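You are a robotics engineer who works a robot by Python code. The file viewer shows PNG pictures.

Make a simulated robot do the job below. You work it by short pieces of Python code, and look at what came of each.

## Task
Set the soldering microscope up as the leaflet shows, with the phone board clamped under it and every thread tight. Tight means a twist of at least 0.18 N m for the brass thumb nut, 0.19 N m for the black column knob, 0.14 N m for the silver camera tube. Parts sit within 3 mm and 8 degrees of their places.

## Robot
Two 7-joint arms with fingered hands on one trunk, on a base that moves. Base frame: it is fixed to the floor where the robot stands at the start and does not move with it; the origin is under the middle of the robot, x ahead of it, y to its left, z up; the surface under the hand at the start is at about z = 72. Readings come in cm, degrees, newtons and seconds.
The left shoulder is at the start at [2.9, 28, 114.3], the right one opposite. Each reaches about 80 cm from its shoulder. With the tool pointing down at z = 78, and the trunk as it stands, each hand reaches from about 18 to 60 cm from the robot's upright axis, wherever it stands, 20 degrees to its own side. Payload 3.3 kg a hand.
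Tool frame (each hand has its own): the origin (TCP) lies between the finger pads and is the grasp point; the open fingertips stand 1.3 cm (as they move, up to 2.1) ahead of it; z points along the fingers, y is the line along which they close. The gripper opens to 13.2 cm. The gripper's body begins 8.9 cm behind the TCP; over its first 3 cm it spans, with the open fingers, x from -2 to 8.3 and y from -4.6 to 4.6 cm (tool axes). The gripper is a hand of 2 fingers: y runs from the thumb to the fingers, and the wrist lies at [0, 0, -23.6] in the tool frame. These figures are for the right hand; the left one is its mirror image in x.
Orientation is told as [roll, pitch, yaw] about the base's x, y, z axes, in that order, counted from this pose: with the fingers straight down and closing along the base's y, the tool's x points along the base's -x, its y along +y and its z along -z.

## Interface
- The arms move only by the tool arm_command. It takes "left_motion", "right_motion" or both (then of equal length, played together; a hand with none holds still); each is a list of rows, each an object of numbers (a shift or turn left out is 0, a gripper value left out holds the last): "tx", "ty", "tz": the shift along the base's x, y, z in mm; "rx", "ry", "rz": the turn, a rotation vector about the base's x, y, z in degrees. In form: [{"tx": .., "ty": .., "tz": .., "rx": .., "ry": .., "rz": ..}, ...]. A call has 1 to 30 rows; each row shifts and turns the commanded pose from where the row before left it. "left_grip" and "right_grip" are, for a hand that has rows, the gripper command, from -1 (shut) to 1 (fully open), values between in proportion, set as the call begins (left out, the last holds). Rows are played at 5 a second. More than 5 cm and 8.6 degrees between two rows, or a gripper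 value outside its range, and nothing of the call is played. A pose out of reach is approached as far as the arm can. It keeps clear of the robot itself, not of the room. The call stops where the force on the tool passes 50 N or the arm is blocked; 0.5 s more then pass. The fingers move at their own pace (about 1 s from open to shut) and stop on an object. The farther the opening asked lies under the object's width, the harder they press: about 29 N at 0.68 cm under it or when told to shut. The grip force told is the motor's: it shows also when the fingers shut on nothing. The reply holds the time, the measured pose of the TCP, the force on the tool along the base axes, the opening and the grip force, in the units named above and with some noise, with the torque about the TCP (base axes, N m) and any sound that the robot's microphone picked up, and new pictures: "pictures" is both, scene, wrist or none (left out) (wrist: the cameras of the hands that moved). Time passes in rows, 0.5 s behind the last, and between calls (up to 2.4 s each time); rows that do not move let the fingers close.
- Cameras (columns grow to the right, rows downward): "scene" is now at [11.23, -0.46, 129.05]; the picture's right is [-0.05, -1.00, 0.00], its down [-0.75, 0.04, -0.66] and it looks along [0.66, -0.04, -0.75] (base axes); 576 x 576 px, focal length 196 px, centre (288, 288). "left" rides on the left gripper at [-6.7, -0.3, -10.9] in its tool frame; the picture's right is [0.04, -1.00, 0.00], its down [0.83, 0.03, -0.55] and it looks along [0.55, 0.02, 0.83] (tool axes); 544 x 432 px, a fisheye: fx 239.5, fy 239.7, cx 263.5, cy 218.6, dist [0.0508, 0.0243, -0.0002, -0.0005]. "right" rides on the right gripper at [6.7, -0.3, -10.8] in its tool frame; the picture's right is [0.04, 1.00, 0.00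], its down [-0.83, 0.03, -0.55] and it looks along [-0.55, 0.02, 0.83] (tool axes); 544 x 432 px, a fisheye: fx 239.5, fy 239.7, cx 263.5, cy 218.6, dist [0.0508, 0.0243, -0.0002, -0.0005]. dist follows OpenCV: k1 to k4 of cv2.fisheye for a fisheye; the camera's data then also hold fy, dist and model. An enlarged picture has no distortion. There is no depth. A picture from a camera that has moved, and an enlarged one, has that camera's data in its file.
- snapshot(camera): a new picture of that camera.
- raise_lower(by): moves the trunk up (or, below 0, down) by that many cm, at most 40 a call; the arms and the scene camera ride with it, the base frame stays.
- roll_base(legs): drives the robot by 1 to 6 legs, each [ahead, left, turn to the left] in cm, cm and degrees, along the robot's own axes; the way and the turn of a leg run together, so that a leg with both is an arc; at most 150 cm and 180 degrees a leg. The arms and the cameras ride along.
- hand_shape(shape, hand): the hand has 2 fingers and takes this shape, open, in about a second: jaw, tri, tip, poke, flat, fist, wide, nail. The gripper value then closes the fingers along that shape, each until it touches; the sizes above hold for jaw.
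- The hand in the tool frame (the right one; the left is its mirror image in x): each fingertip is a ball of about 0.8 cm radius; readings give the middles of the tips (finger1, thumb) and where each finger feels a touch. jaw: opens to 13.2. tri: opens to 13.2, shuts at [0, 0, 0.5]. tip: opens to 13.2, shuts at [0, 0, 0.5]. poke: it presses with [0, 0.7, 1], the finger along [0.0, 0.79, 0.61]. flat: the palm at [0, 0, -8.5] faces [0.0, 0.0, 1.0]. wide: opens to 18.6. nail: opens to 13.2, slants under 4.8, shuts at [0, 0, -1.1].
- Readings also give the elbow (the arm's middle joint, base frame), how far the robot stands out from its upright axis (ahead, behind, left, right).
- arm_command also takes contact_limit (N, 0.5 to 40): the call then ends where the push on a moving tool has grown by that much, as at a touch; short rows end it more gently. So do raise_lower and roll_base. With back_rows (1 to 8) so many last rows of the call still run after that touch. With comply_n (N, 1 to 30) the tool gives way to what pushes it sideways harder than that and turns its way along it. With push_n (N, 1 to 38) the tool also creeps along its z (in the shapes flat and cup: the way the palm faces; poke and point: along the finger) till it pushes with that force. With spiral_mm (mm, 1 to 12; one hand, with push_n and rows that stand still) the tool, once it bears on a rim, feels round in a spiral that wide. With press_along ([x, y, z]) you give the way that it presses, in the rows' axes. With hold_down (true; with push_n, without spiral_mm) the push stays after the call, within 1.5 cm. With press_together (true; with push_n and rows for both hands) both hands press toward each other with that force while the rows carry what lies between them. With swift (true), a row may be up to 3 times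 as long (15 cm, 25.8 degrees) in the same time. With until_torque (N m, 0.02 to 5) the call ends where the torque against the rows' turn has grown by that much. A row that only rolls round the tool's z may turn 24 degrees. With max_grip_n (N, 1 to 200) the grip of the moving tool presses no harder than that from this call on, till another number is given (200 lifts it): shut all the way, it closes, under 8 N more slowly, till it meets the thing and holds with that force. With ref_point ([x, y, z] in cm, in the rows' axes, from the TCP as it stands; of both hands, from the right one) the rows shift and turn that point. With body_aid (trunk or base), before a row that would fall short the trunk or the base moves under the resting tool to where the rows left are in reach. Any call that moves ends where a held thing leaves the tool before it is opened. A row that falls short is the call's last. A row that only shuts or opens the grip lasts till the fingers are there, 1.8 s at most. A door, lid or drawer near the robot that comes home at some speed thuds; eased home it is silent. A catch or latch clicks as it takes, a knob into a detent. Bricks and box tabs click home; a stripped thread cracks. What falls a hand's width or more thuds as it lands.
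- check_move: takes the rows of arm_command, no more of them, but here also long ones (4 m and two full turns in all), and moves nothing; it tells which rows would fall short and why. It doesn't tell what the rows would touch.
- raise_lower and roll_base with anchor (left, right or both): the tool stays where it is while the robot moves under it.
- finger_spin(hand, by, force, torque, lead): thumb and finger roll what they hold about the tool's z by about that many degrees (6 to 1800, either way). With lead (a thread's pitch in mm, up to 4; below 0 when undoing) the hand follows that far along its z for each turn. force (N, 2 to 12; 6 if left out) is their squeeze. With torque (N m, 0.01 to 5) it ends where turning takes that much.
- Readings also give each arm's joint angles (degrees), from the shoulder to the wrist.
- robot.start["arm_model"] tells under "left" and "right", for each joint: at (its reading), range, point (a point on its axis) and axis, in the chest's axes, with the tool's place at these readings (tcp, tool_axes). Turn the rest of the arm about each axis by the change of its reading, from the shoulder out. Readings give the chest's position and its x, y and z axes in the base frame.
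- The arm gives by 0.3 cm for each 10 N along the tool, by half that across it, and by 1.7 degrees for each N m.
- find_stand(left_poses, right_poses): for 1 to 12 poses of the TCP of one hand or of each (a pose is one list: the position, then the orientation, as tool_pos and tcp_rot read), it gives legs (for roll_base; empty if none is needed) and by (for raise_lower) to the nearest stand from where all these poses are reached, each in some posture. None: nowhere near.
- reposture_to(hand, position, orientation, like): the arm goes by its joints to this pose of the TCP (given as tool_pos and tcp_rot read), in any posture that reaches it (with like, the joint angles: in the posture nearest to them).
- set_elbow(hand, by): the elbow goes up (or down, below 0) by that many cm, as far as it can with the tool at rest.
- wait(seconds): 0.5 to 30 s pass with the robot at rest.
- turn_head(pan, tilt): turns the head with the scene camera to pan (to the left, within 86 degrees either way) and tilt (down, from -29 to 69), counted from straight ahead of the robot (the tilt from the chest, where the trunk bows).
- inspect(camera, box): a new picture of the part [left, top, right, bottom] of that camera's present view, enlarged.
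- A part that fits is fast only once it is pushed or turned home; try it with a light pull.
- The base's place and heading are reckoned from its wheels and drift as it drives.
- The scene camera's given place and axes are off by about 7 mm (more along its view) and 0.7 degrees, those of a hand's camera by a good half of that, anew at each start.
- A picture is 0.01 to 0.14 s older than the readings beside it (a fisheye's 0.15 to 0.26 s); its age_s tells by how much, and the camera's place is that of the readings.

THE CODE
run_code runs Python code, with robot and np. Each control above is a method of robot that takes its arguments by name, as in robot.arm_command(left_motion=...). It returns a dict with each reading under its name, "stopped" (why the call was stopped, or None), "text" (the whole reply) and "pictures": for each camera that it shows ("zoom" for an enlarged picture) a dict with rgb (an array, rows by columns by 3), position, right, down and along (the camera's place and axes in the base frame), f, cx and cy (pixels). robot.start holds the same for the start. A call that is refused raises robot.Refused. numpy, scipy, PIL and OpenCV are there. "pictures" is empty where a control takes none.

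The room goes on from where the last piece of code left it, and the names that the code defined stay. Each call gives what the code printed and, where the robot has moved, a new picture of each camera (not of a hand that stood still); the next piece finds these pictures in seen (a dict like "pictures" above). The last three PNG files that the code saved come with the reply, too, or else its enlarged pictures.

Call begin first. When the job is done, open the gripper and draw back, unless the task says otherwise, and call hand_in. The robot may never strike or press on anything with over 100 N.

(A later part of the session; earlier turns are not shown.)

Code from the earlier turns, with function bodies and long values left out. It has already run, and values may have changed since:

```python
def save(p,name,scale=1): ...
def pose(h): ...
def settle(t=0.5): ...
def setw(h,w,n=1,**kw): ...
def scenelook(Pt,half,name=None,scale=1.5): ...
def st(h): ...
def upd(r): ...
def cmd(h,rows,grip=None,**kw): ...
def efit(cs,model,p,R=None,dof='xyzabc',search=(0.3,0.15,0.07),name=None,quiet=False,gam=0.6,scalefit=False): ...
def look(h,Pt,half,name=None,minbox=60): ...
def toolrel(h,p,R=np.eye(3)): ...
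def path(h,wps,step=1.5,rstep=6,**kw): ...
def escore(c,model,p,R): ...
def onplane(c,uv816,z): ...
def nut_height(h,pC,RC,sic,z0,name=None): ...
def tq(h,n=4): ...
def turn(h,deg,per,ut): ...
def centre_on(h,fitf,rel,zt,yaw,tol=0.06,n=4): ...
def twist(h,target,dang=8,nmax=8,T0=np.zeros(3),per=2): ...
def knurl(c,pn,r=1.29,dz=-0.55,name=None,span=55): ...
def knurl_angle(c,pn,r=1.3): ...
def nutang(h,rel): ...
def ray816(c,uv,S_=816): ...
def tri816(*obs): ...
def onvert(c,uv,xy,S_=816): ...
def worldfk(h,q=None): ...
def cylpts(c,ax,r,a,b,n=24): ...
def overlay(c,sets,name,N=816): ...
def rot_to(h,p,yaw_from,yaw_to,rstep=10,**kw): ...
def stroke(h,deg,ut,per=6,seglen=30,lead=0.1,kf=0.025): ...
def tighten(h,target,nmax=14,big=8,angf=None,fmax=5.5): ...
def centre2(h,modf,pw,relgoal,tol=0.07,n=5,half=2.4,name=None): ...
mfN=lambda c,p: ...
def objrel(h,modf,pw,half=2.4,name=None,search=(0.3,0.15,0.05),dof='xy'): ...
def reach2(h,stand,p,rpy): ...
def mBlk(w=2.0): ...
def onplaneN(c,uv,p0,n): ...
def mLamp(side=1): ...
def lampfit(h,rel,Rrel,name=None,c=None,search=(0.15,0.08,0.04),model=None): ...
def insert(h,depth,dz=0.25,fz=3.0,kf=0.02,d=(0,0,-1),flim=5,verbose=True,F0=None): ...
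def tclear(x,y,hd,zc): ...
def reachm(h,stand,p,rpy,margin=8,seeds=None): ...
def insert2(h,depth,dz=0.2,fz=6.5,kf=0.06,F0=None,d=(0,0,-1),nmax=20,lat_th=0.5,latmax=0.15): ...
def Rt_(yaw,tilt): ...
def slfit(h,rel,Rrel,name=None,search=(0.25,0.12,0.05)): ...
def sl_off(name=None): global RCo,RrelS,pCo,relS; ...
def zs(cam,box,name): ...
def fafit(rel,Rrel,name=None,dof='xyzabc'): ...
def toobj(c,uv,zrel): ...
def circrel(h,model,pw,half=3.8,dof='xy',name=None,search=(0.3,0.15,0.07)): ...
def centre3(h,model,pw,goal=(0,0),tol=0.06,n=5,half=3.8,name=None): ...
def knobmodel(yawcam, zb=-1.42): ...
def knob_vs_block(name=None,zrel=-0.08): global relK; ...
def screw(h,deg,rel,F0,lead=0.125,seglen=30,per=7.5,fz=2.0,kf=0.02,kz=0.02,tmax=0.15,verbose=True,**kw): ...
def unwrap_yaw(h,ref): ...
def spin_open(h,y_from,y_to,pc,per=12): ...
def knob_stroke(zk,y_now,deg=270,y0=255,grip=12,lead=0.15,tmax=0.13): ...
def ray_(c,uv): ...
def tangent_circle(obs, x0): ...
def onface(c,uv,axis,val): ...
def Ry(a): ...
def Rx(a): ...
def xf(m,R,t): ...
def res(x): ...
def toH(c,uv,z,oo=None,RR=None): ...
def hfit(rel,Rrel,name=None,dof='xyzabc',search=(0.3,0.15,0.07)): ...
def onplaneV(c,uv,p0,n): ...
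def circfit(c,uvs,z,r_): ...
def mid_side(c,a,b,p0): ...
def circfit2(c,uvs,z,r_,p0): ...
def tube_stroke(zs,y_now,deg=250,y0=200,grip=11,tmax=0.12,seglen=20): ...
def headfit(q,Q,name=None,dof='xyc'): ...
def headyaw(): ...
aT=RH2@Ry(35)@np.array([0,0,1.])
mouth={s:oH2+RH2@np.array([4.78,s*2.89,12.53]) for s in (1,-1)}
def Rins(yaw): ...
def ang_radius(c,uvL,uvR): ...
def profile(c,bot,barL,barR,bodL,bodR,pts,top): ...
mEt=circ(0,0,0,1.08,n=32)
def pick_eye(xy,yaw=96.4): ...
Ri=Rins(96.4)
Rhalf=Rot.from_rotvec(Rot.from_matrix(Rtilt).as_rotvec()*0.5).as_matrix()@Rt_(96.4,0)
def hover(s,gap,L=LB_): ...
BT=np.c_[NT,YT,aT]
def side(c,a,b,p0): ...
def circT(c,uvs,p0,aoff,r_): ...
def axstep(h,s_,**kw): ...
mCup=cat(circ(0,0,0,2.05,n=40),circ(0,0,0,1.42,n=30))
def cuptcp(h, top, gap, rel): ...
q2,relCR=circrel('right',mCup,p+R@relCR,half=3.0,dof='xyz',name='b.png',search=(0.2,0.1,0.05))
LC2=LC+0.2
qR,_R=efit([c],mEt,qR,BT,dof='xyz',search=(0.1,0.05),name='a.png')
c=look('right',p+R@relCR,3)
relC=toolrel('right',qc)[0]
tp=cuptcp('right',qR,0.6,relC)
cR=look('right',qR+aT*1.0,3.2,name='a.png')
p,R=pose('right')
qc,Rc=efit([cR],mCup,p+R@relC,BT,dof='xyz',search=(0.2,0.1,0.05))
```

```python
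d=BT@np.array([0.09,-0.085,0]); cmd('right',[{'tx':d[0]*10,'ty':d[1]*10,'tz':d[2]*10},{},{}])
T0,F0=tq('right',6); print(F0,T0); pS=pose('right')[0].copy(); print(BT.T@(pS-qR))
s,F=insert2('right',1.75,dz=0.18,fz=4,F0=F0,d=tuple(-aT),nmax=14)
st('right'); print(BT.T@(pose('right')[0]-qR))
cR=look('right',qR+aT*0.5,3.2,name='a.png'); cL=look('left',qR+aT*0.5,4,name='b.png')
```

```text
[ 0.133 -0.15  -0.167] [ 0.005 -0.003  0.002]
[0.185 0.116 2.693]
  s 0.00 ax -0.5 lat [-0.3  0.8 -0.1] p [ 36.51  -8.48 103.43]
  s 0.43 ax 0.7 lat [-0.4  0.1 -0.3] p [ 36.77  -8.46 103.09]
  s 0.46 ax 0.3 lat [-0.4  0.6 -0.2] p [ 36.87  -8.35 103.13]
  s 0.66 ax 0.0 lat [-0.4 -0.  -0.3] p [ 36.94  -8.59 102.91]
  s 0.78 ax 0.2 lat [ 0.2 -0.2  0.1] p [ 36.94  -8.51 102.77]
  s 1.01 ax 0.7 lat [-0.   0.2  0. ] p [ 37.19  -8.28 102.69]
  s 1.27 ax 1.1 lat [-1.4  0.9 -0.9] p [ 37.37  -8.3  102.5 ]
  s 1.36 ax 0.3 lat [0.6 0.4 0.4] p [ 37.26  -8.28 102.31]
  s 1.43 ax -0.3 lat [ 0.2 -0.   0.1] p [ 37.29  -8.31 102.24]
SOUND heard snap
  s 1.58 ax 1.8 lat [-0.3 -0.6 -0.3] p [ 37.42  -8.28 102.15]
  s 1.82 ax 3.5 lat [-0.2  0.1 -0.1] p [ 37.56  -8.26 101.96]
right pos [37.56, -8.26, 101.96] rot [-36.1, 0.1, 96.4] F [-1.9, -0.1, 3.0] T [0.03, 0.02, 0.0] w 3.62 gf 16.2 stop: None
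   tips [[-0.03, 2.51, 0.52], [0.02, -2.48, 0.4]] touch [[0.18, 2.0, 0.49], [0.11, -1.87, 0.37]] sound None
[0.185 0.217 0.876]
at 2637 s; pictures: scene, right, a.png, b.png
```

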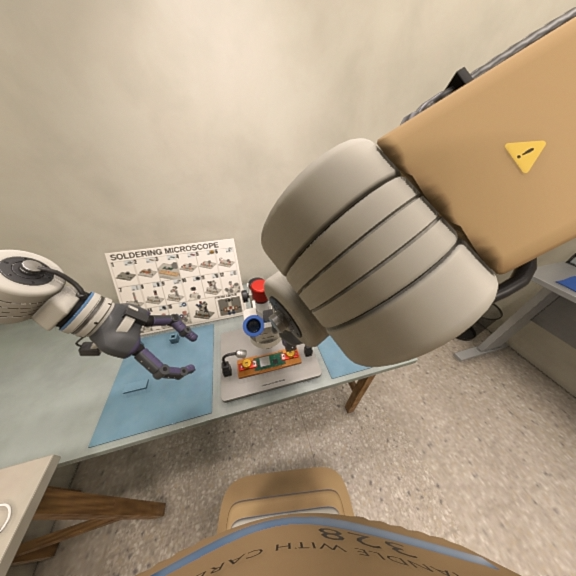

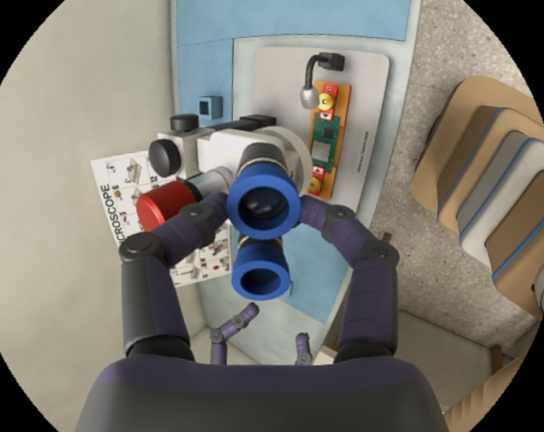

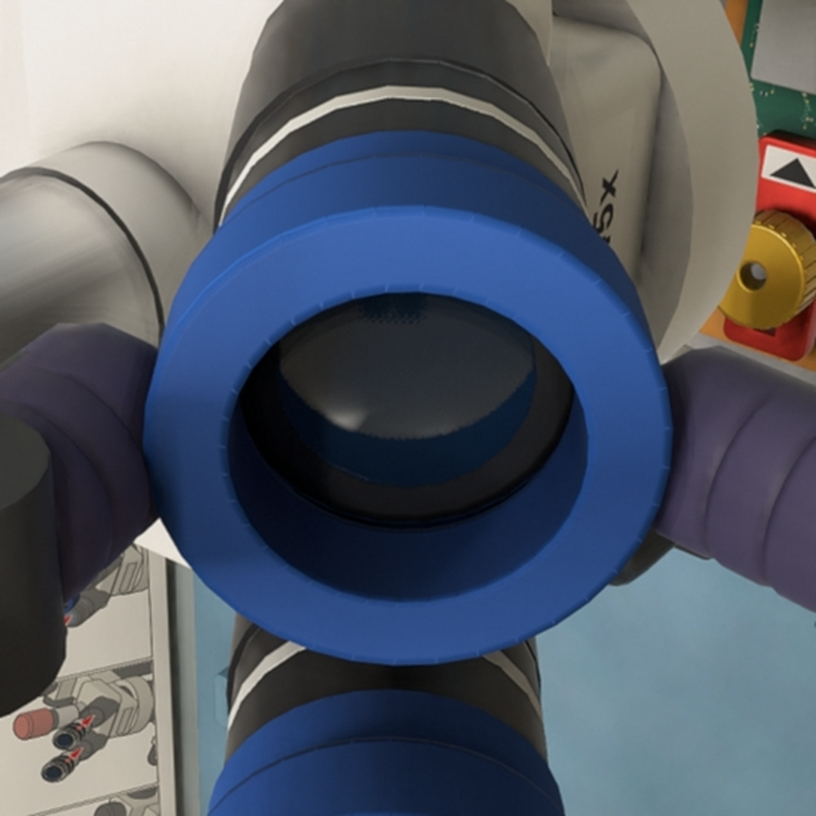

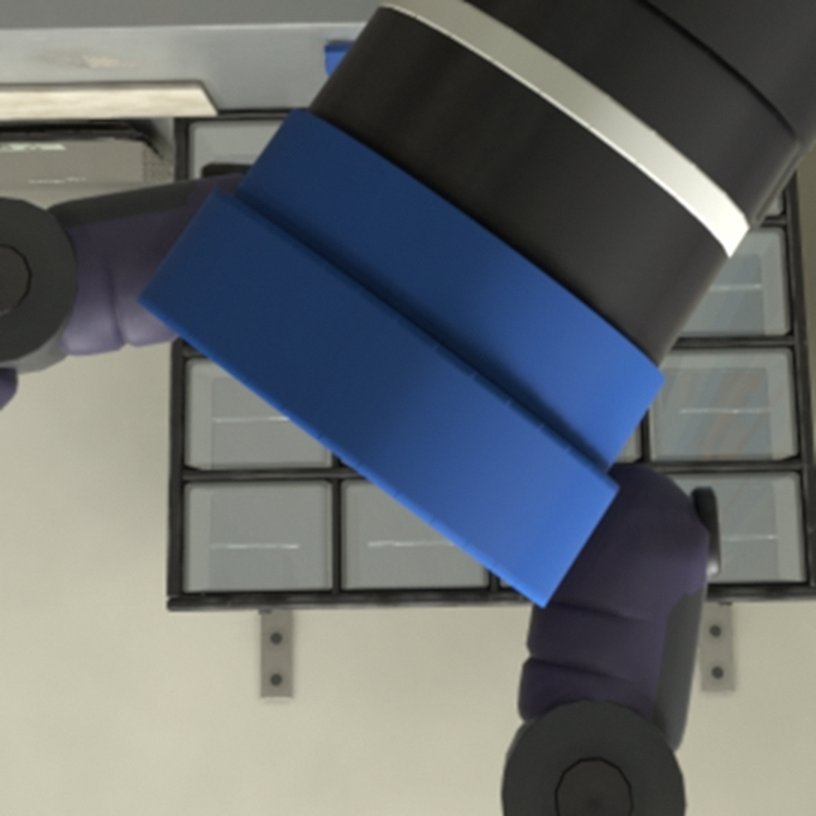

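```python
m0=mouth[1]
print(axstep('right',0.12))
print(axstep('right',-0.25))
setw('right',5.4,n=4); st('right')
p,R=pose('right')
r=path('right',[(p+aT*3.3,Ri)],step=0.5,contact_limit=4); settle(0.5); st('right')
cR=look('right',qR+aT*0.5,3.5,name='a.png')
p,R=pose('right')
r=path('right',[(p+np.array([0.7,-6,0]),Ri),(np.array([38,-21,102.]),Rhalf),(np.array([37,-24,98.]),Rt_(96,-15)),(np.array([36,-19,97.5]),Rt_(95.5,-35))],step=1.2,rstep=5); settle(0.6); st('right')
cR=look('right',mouth[1]+aT*2,6,name='b.png'); cL=look('left',mouth[-1]+aT*2,6,name='c.png')
```

```text
(array([-0.1,  0.1,  4.7]), array([-0.09,  0.24,  3.67]))
(array([0. , 0.8, 2.2]), array([-0.11,  0.21,  3.74]))
right pos [37.49, -8.33, 102.05] rot [-36.0, 0.0, 96.4] F [-0.5, -0.2, 0.5] T [-0.02, 0.0, -0.02] w 5.42 gf 0.1 stop: None
   tips [[-0.04, 3.52, 0.47], [0.06, -3.49, 0.47]] touch None sound None
right pos [35.74, -8.62, 104.65] rot [-36.0, 0.0, 96.4] F [-0.3, -0.9, 0.4] T [0.0, 0.02, -0.04] w 5.44 gf 0.0 stop: None
   tips [[-0.04, 3.52, 0.47], [0.06, -3.49, 0.47]] touch None sound None
right pos [35.94, -19.08, 97.38] rot [0.1, -35.1, 95.7] F [-0.4, -0.7, 0.0] T [0.01, 0.0, 0.02] w 5.44 gf 0.1 stop: None
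   tips [[-0.04, 3.52, 0.47], [0.06, -3.49, 0.47]] touch None sound None
at 2649 s; pictures: scene, right, a.png, b.png, c.png
```

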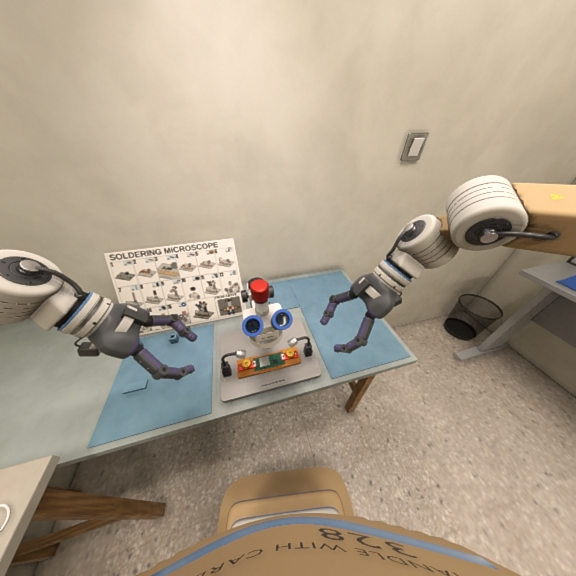

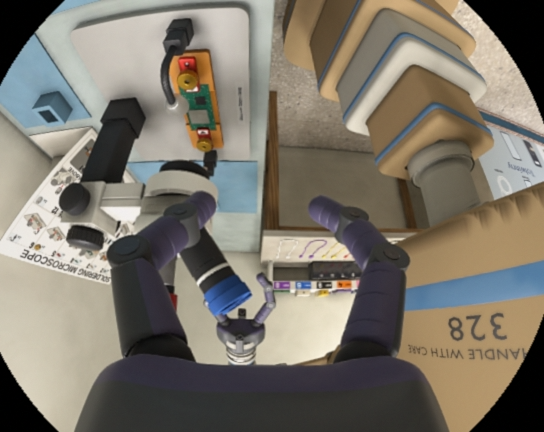

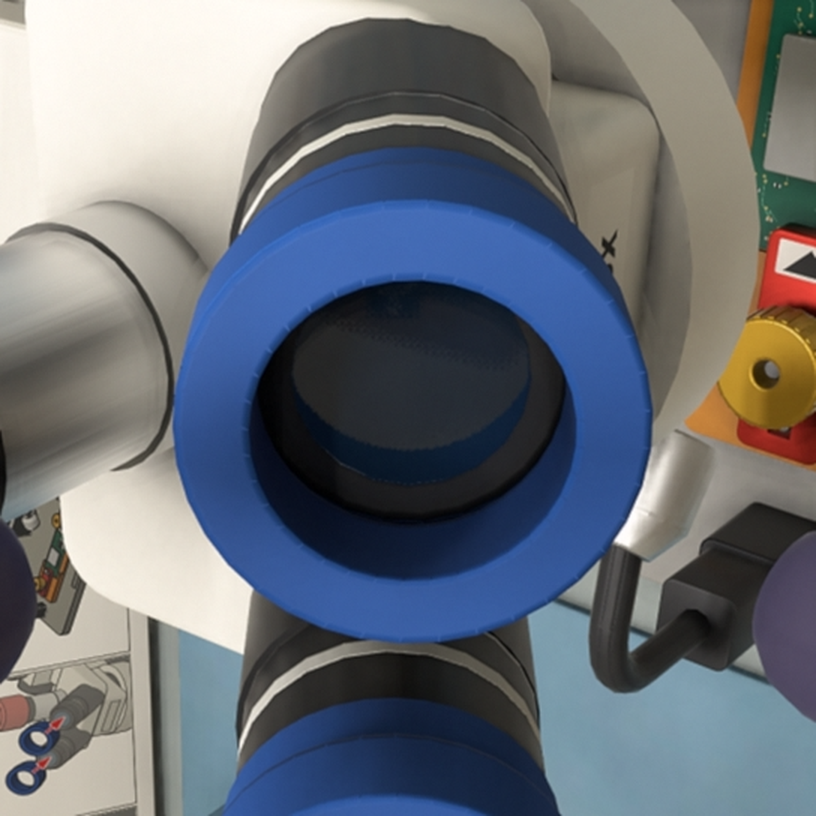

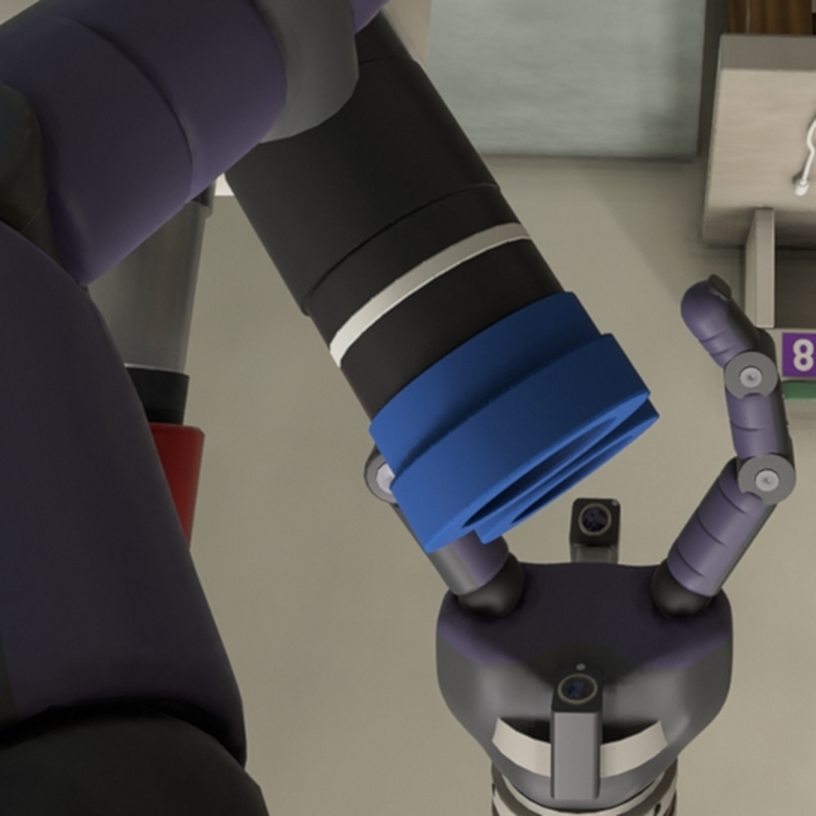

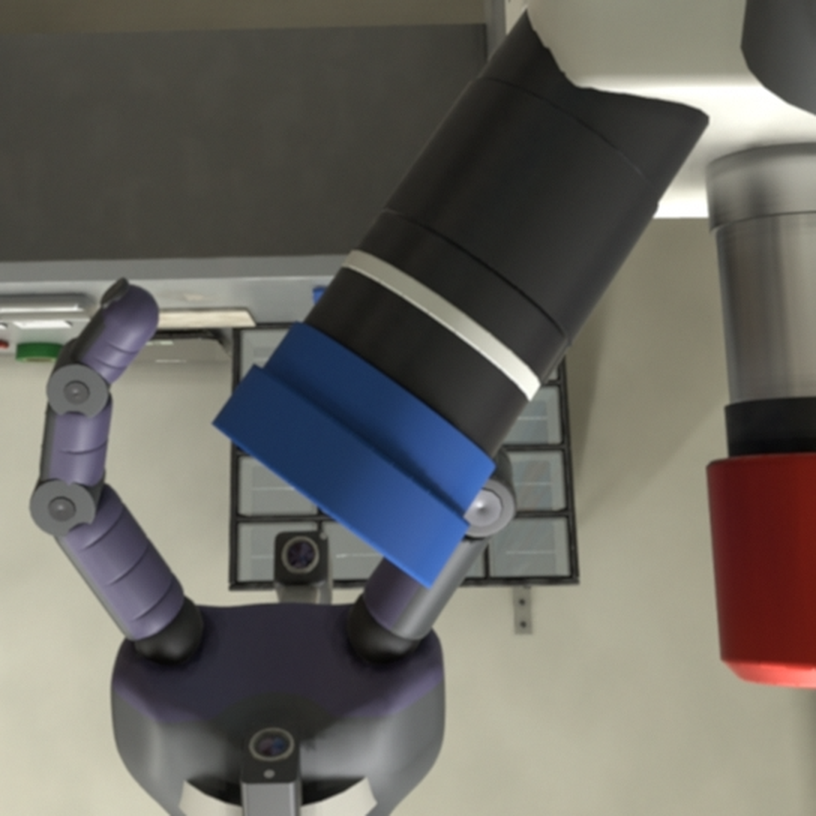

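```python
r=path('right',[(np.array([37,-26,98.]),Rt_(96,-15)),(np.array([36,-32,97.]),Rt_(96.4,0))],step=1.5)
r=path('left',[(np.array([35,18,98.]),Rt_(96.4,20)),(np.array([32,30,99.]),Rt_(96.4,0))],step=1.5); settle(0.5)
c1=scenelook(np.array([44,-5,86]),16,'a.png')
p=robot.inspect(camera='scene',box=[100,220,260,380])['pictures']['zoom']; save(p,'b.png',1.5)
p=robot.inspect(camera='scene',box=[180,275,250,345])['pictures']['zoom']; save(p,'c.png',1.5)
```

```text
at 2656 s; pictures: scene, right, left, a.png, b.png, c.png
```

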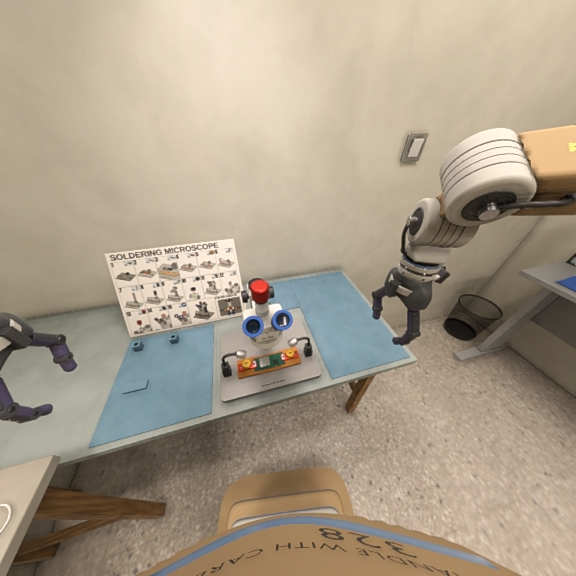

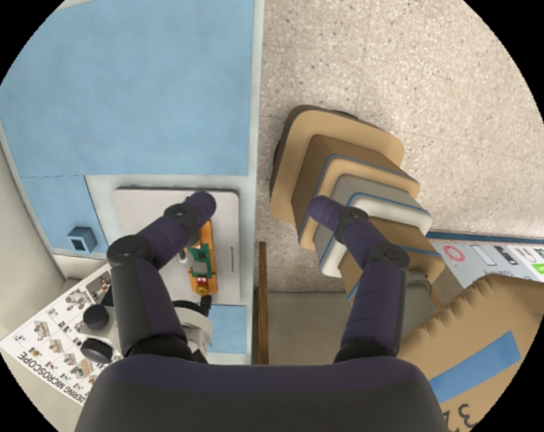

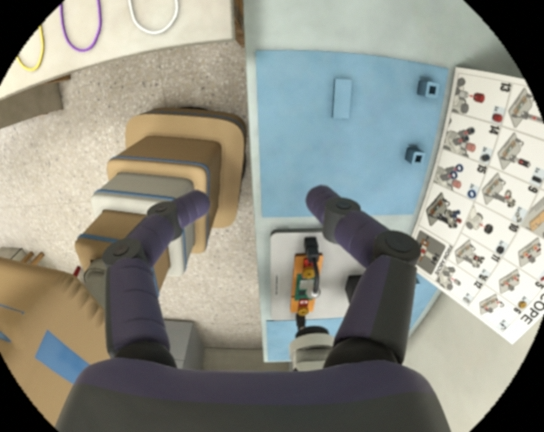

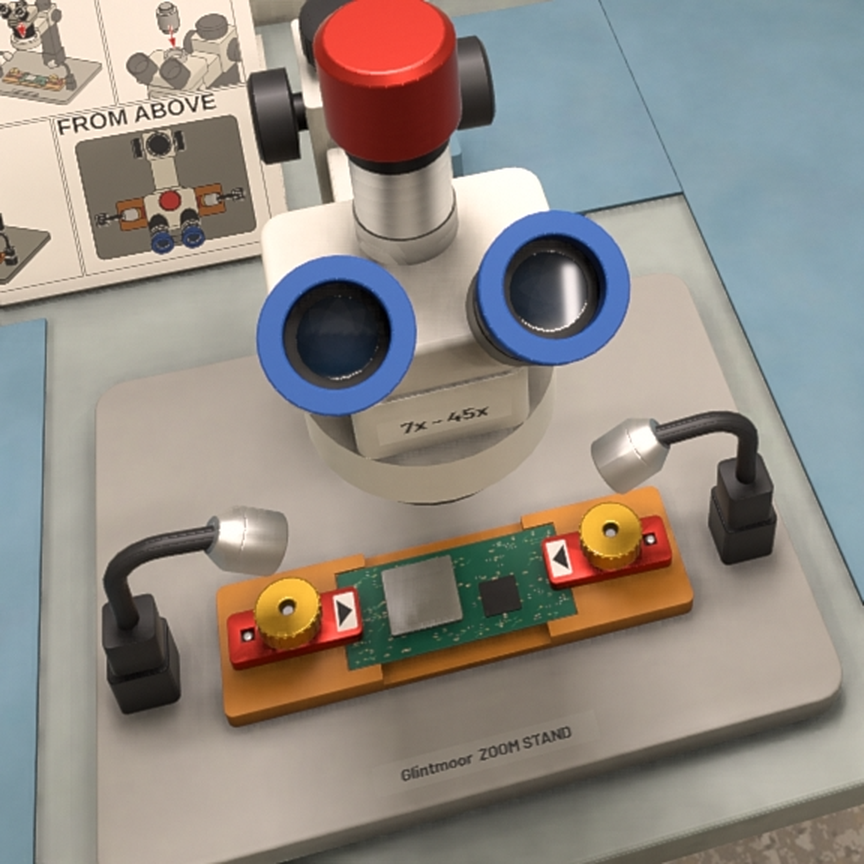

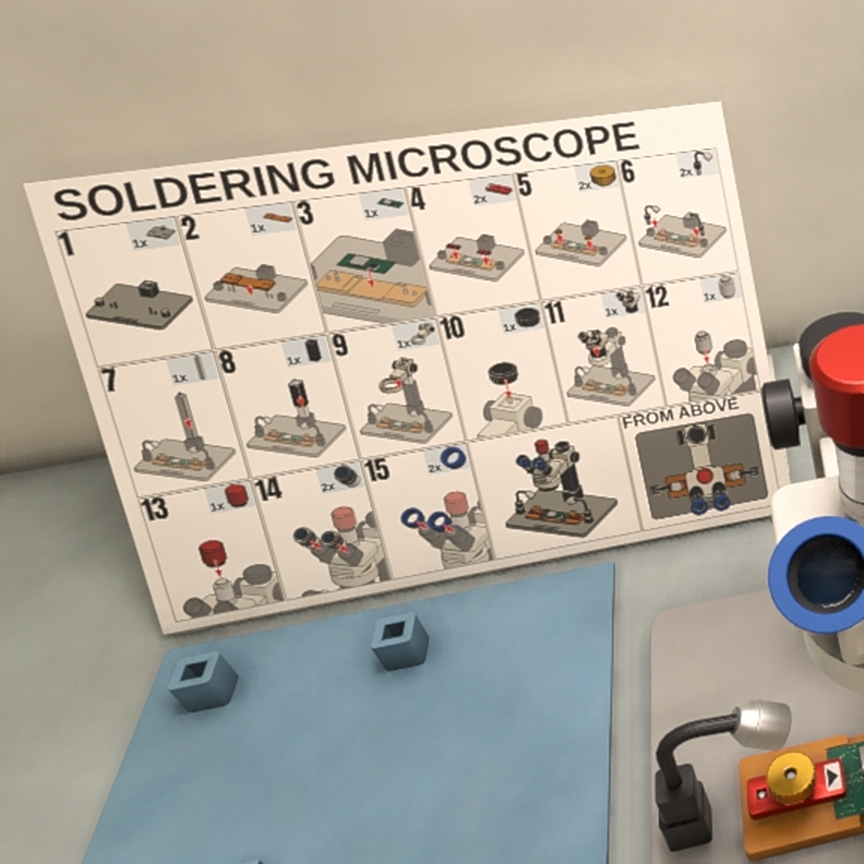

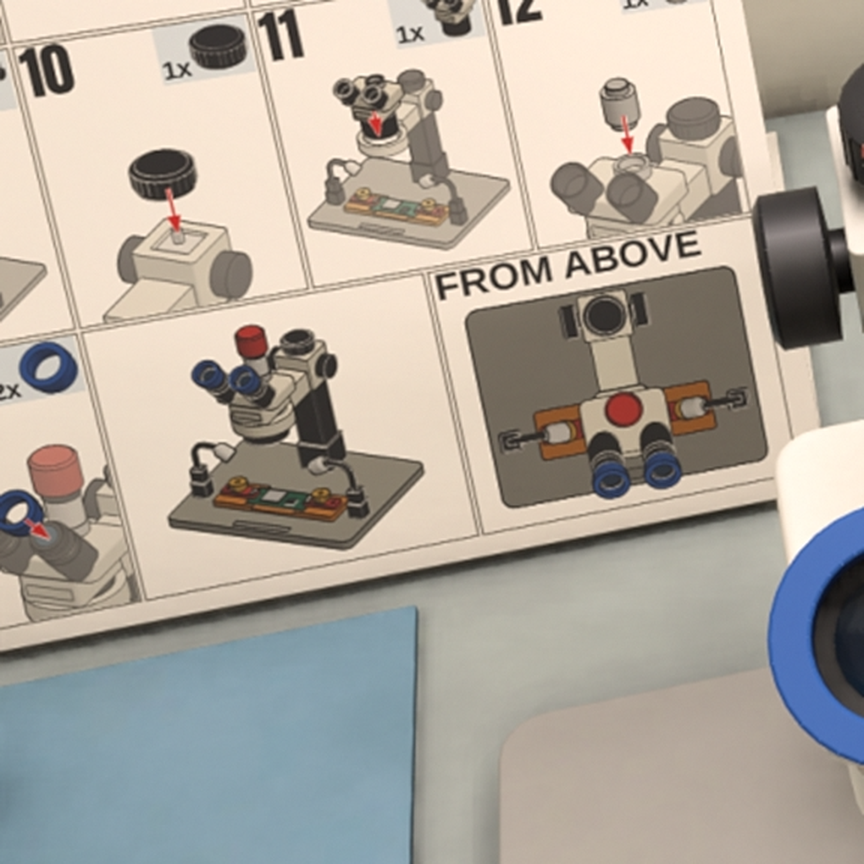

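```python
c=c1; print(c['rgb'].shape, c['position'])
def yw(a,b): d=a-b; return np.degrees(np.arctan2(d[1],d[0]))-90
cs=scenelook(np.array([37,-5.6,102]),6)
tl=mouth[-1]+BT@np.array([-0.25,0,4.0]); tr=mouth[1]+BT@np.array([-0.25,0,4.0])
a,_R=efit([cs],mCup,tl,BT,dof='xy',search=(0.6,0.3,0.1,0.05),name='a.png'); b,_R=efit([cs],mCup,tr,BT,dof='xy',search=(0.6,0.3,0.1,0.05),name='b.png')
print('cups',a,b,np.linalg.norm(a-b),yw(a,b))
cn=scenelook(np.array([44.5,-4.8,76]),14,'c.png')
```

```text
(576, 576, 3) [ 11.57  -5.9  131.63]
fit [ 36.059  -3.032 102.111] rpy [  0.  -36.    6.4] sc 1.000 inl 33/70 med 0.026
fit [ 36.783  -8.738 102.111] rpy [  0.  -36.    6.4] sc 1.000 inl 37/70 med 0.022
cups [ 36.059  -3.032 102.111] [ 36.783  -8.738 102.111] 5.751602645064332 7.237800238102025
at 2656 s; pictures: a.png, b.png, c.png
```

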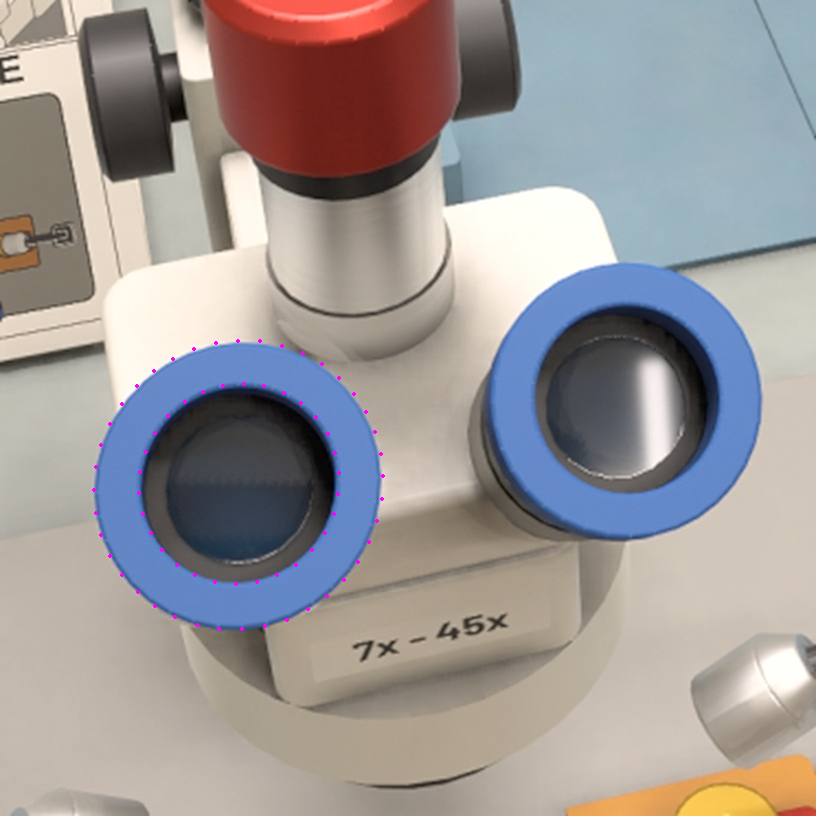

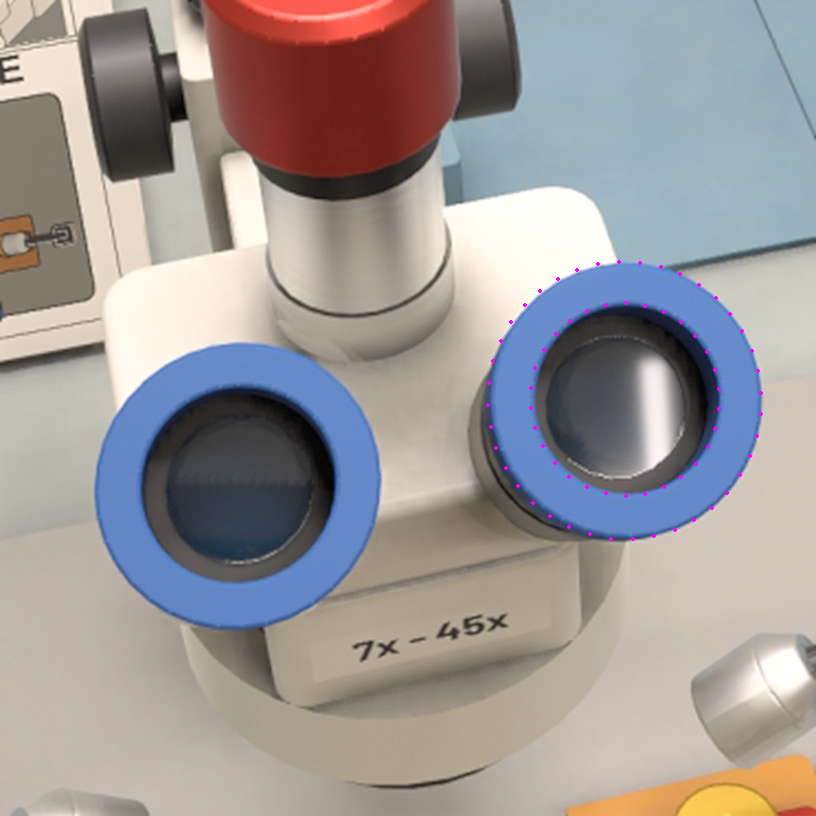

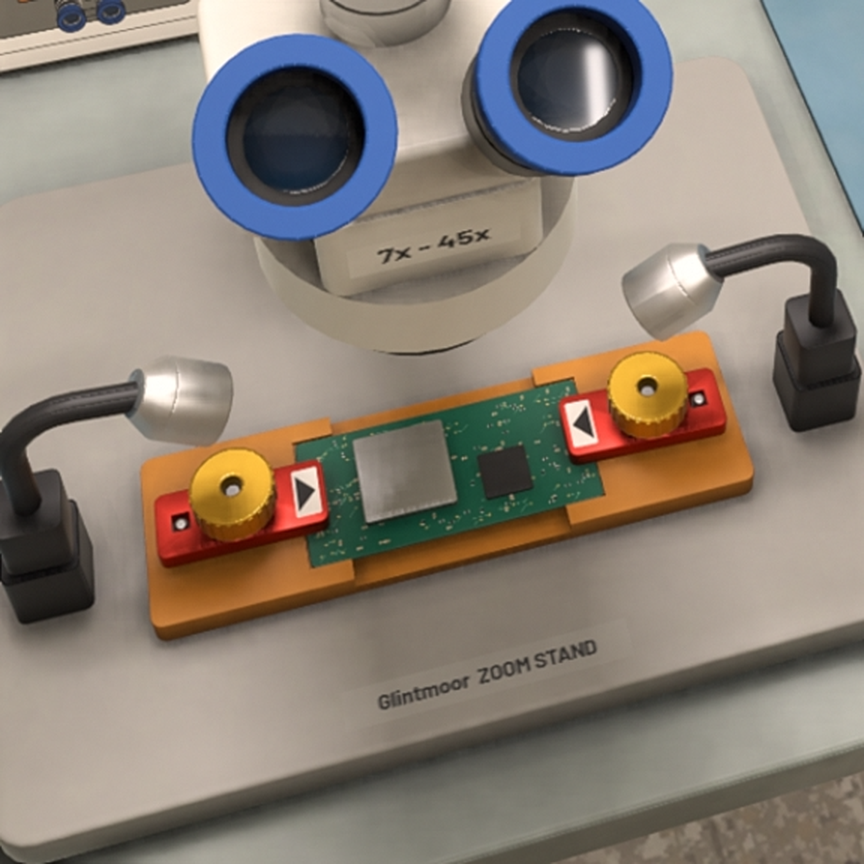

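```python
k=816/864
f=lambda uv,z: onplane(cn,(uv[0]*k,uv[1]*k),z)
a=f((231,485),77.2); b=f((647,386),77.2); print('nuts',a,b,yw(a,b))
a=f((180,523),75.8); b=f((698,399),75.8); print('pins',a,b,yw(a,b))
a=f((295.5,137),102.0); b=f((573,77),102.0); print('cups',a,b,yw(a,b))
a=f((337,295),90); b=f((541,247),90); print('label box lower edge',yw(a,b))
```

```text
nuts [43.152  1.667 77.2  ] [ 44.576 -11.716  77.2  ] 6.072175126595496
pins [42.916  3.438 75.8  ] [ 44.69  -13.465  75.8  ] 5.992195565774921
cups [ 36.102  -2.999 102.   ] [ 36.806  -8.7   102.   ] 7.034615621084896
label box lower edge 7.049161737710406
at 2656 s; pictures: none, as the robot has not moved
```

```python
cmd('left',[{}]*6,grip=1,max_grip_n=200); cmd('right',[{}]*6,grip=1,max_grip_n=200)
r=upd(robot.wait(seconds=5)); st('left'); st('right')
c1=scenelook(np.array([44,-5,88]),19,'a.png')
```

```text
left pos [32.2, 29.86, 98.93] rot [0.0, 0.0, 96.7] F [0.6, 0.2, -0.9] T [0.04, -0.03, -0.01] w 13.08 gf 0.0 stop: None
   tips [[0.03, 7.37, 0.47], [0.05, -7.35, 0.47]] touch None sound None
right pos [36.07, -31.9, 97.15] rot [0.1, -0.4, 96.6] F [0.4, -0.5, 0.1] T [-0.03, 0.01, 0.0] w 13.11 gf 0.0 stop: None
   tips [[-0.03, 7.35, 0.58], [-0.01, -7.55, 0.43]] touch None sound None
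at 2666 s; pictures: scene, right, left, a.png
```

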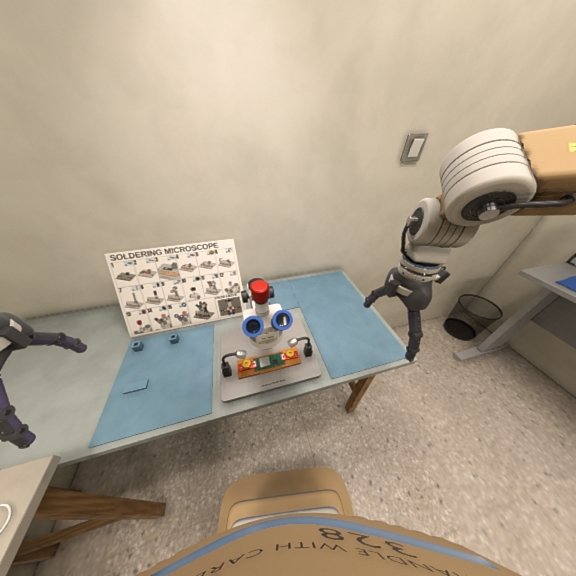

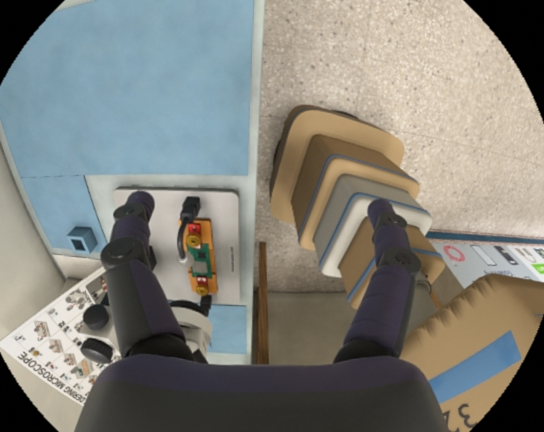

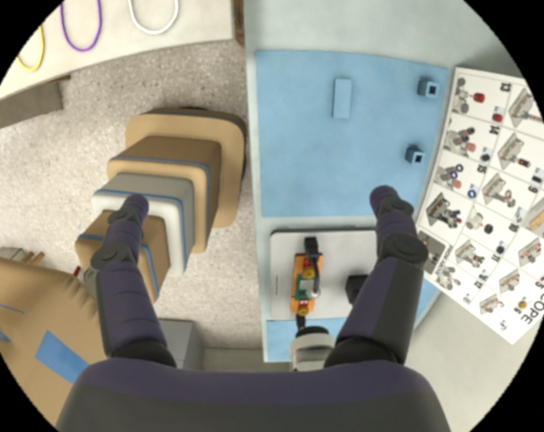

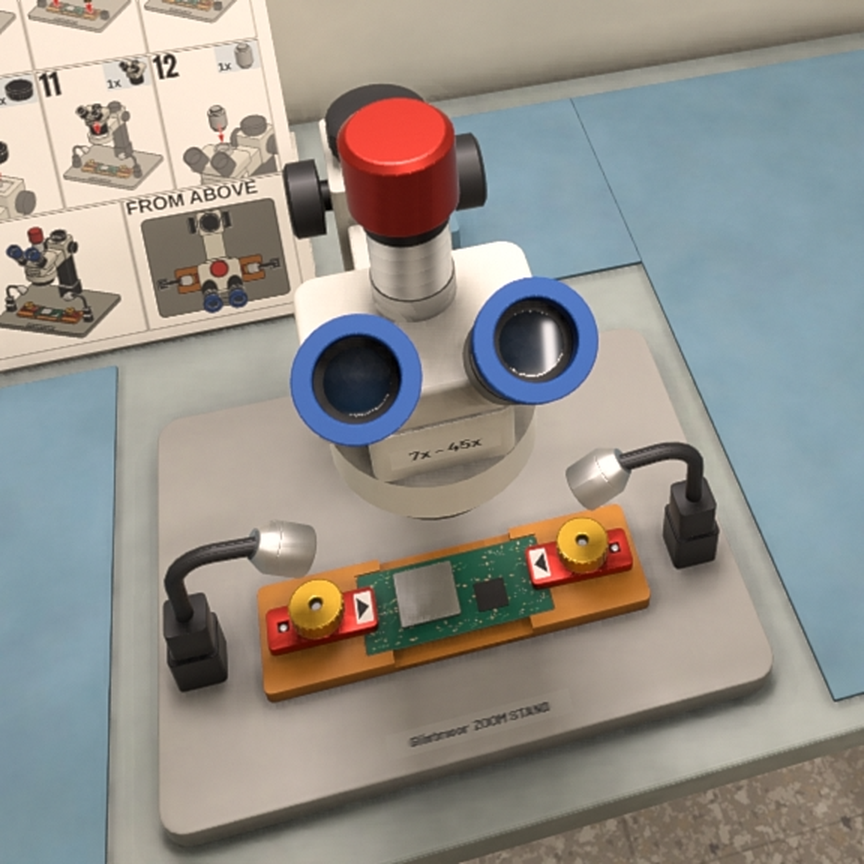

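Request:
hand_in()

```text
Handed in.
```

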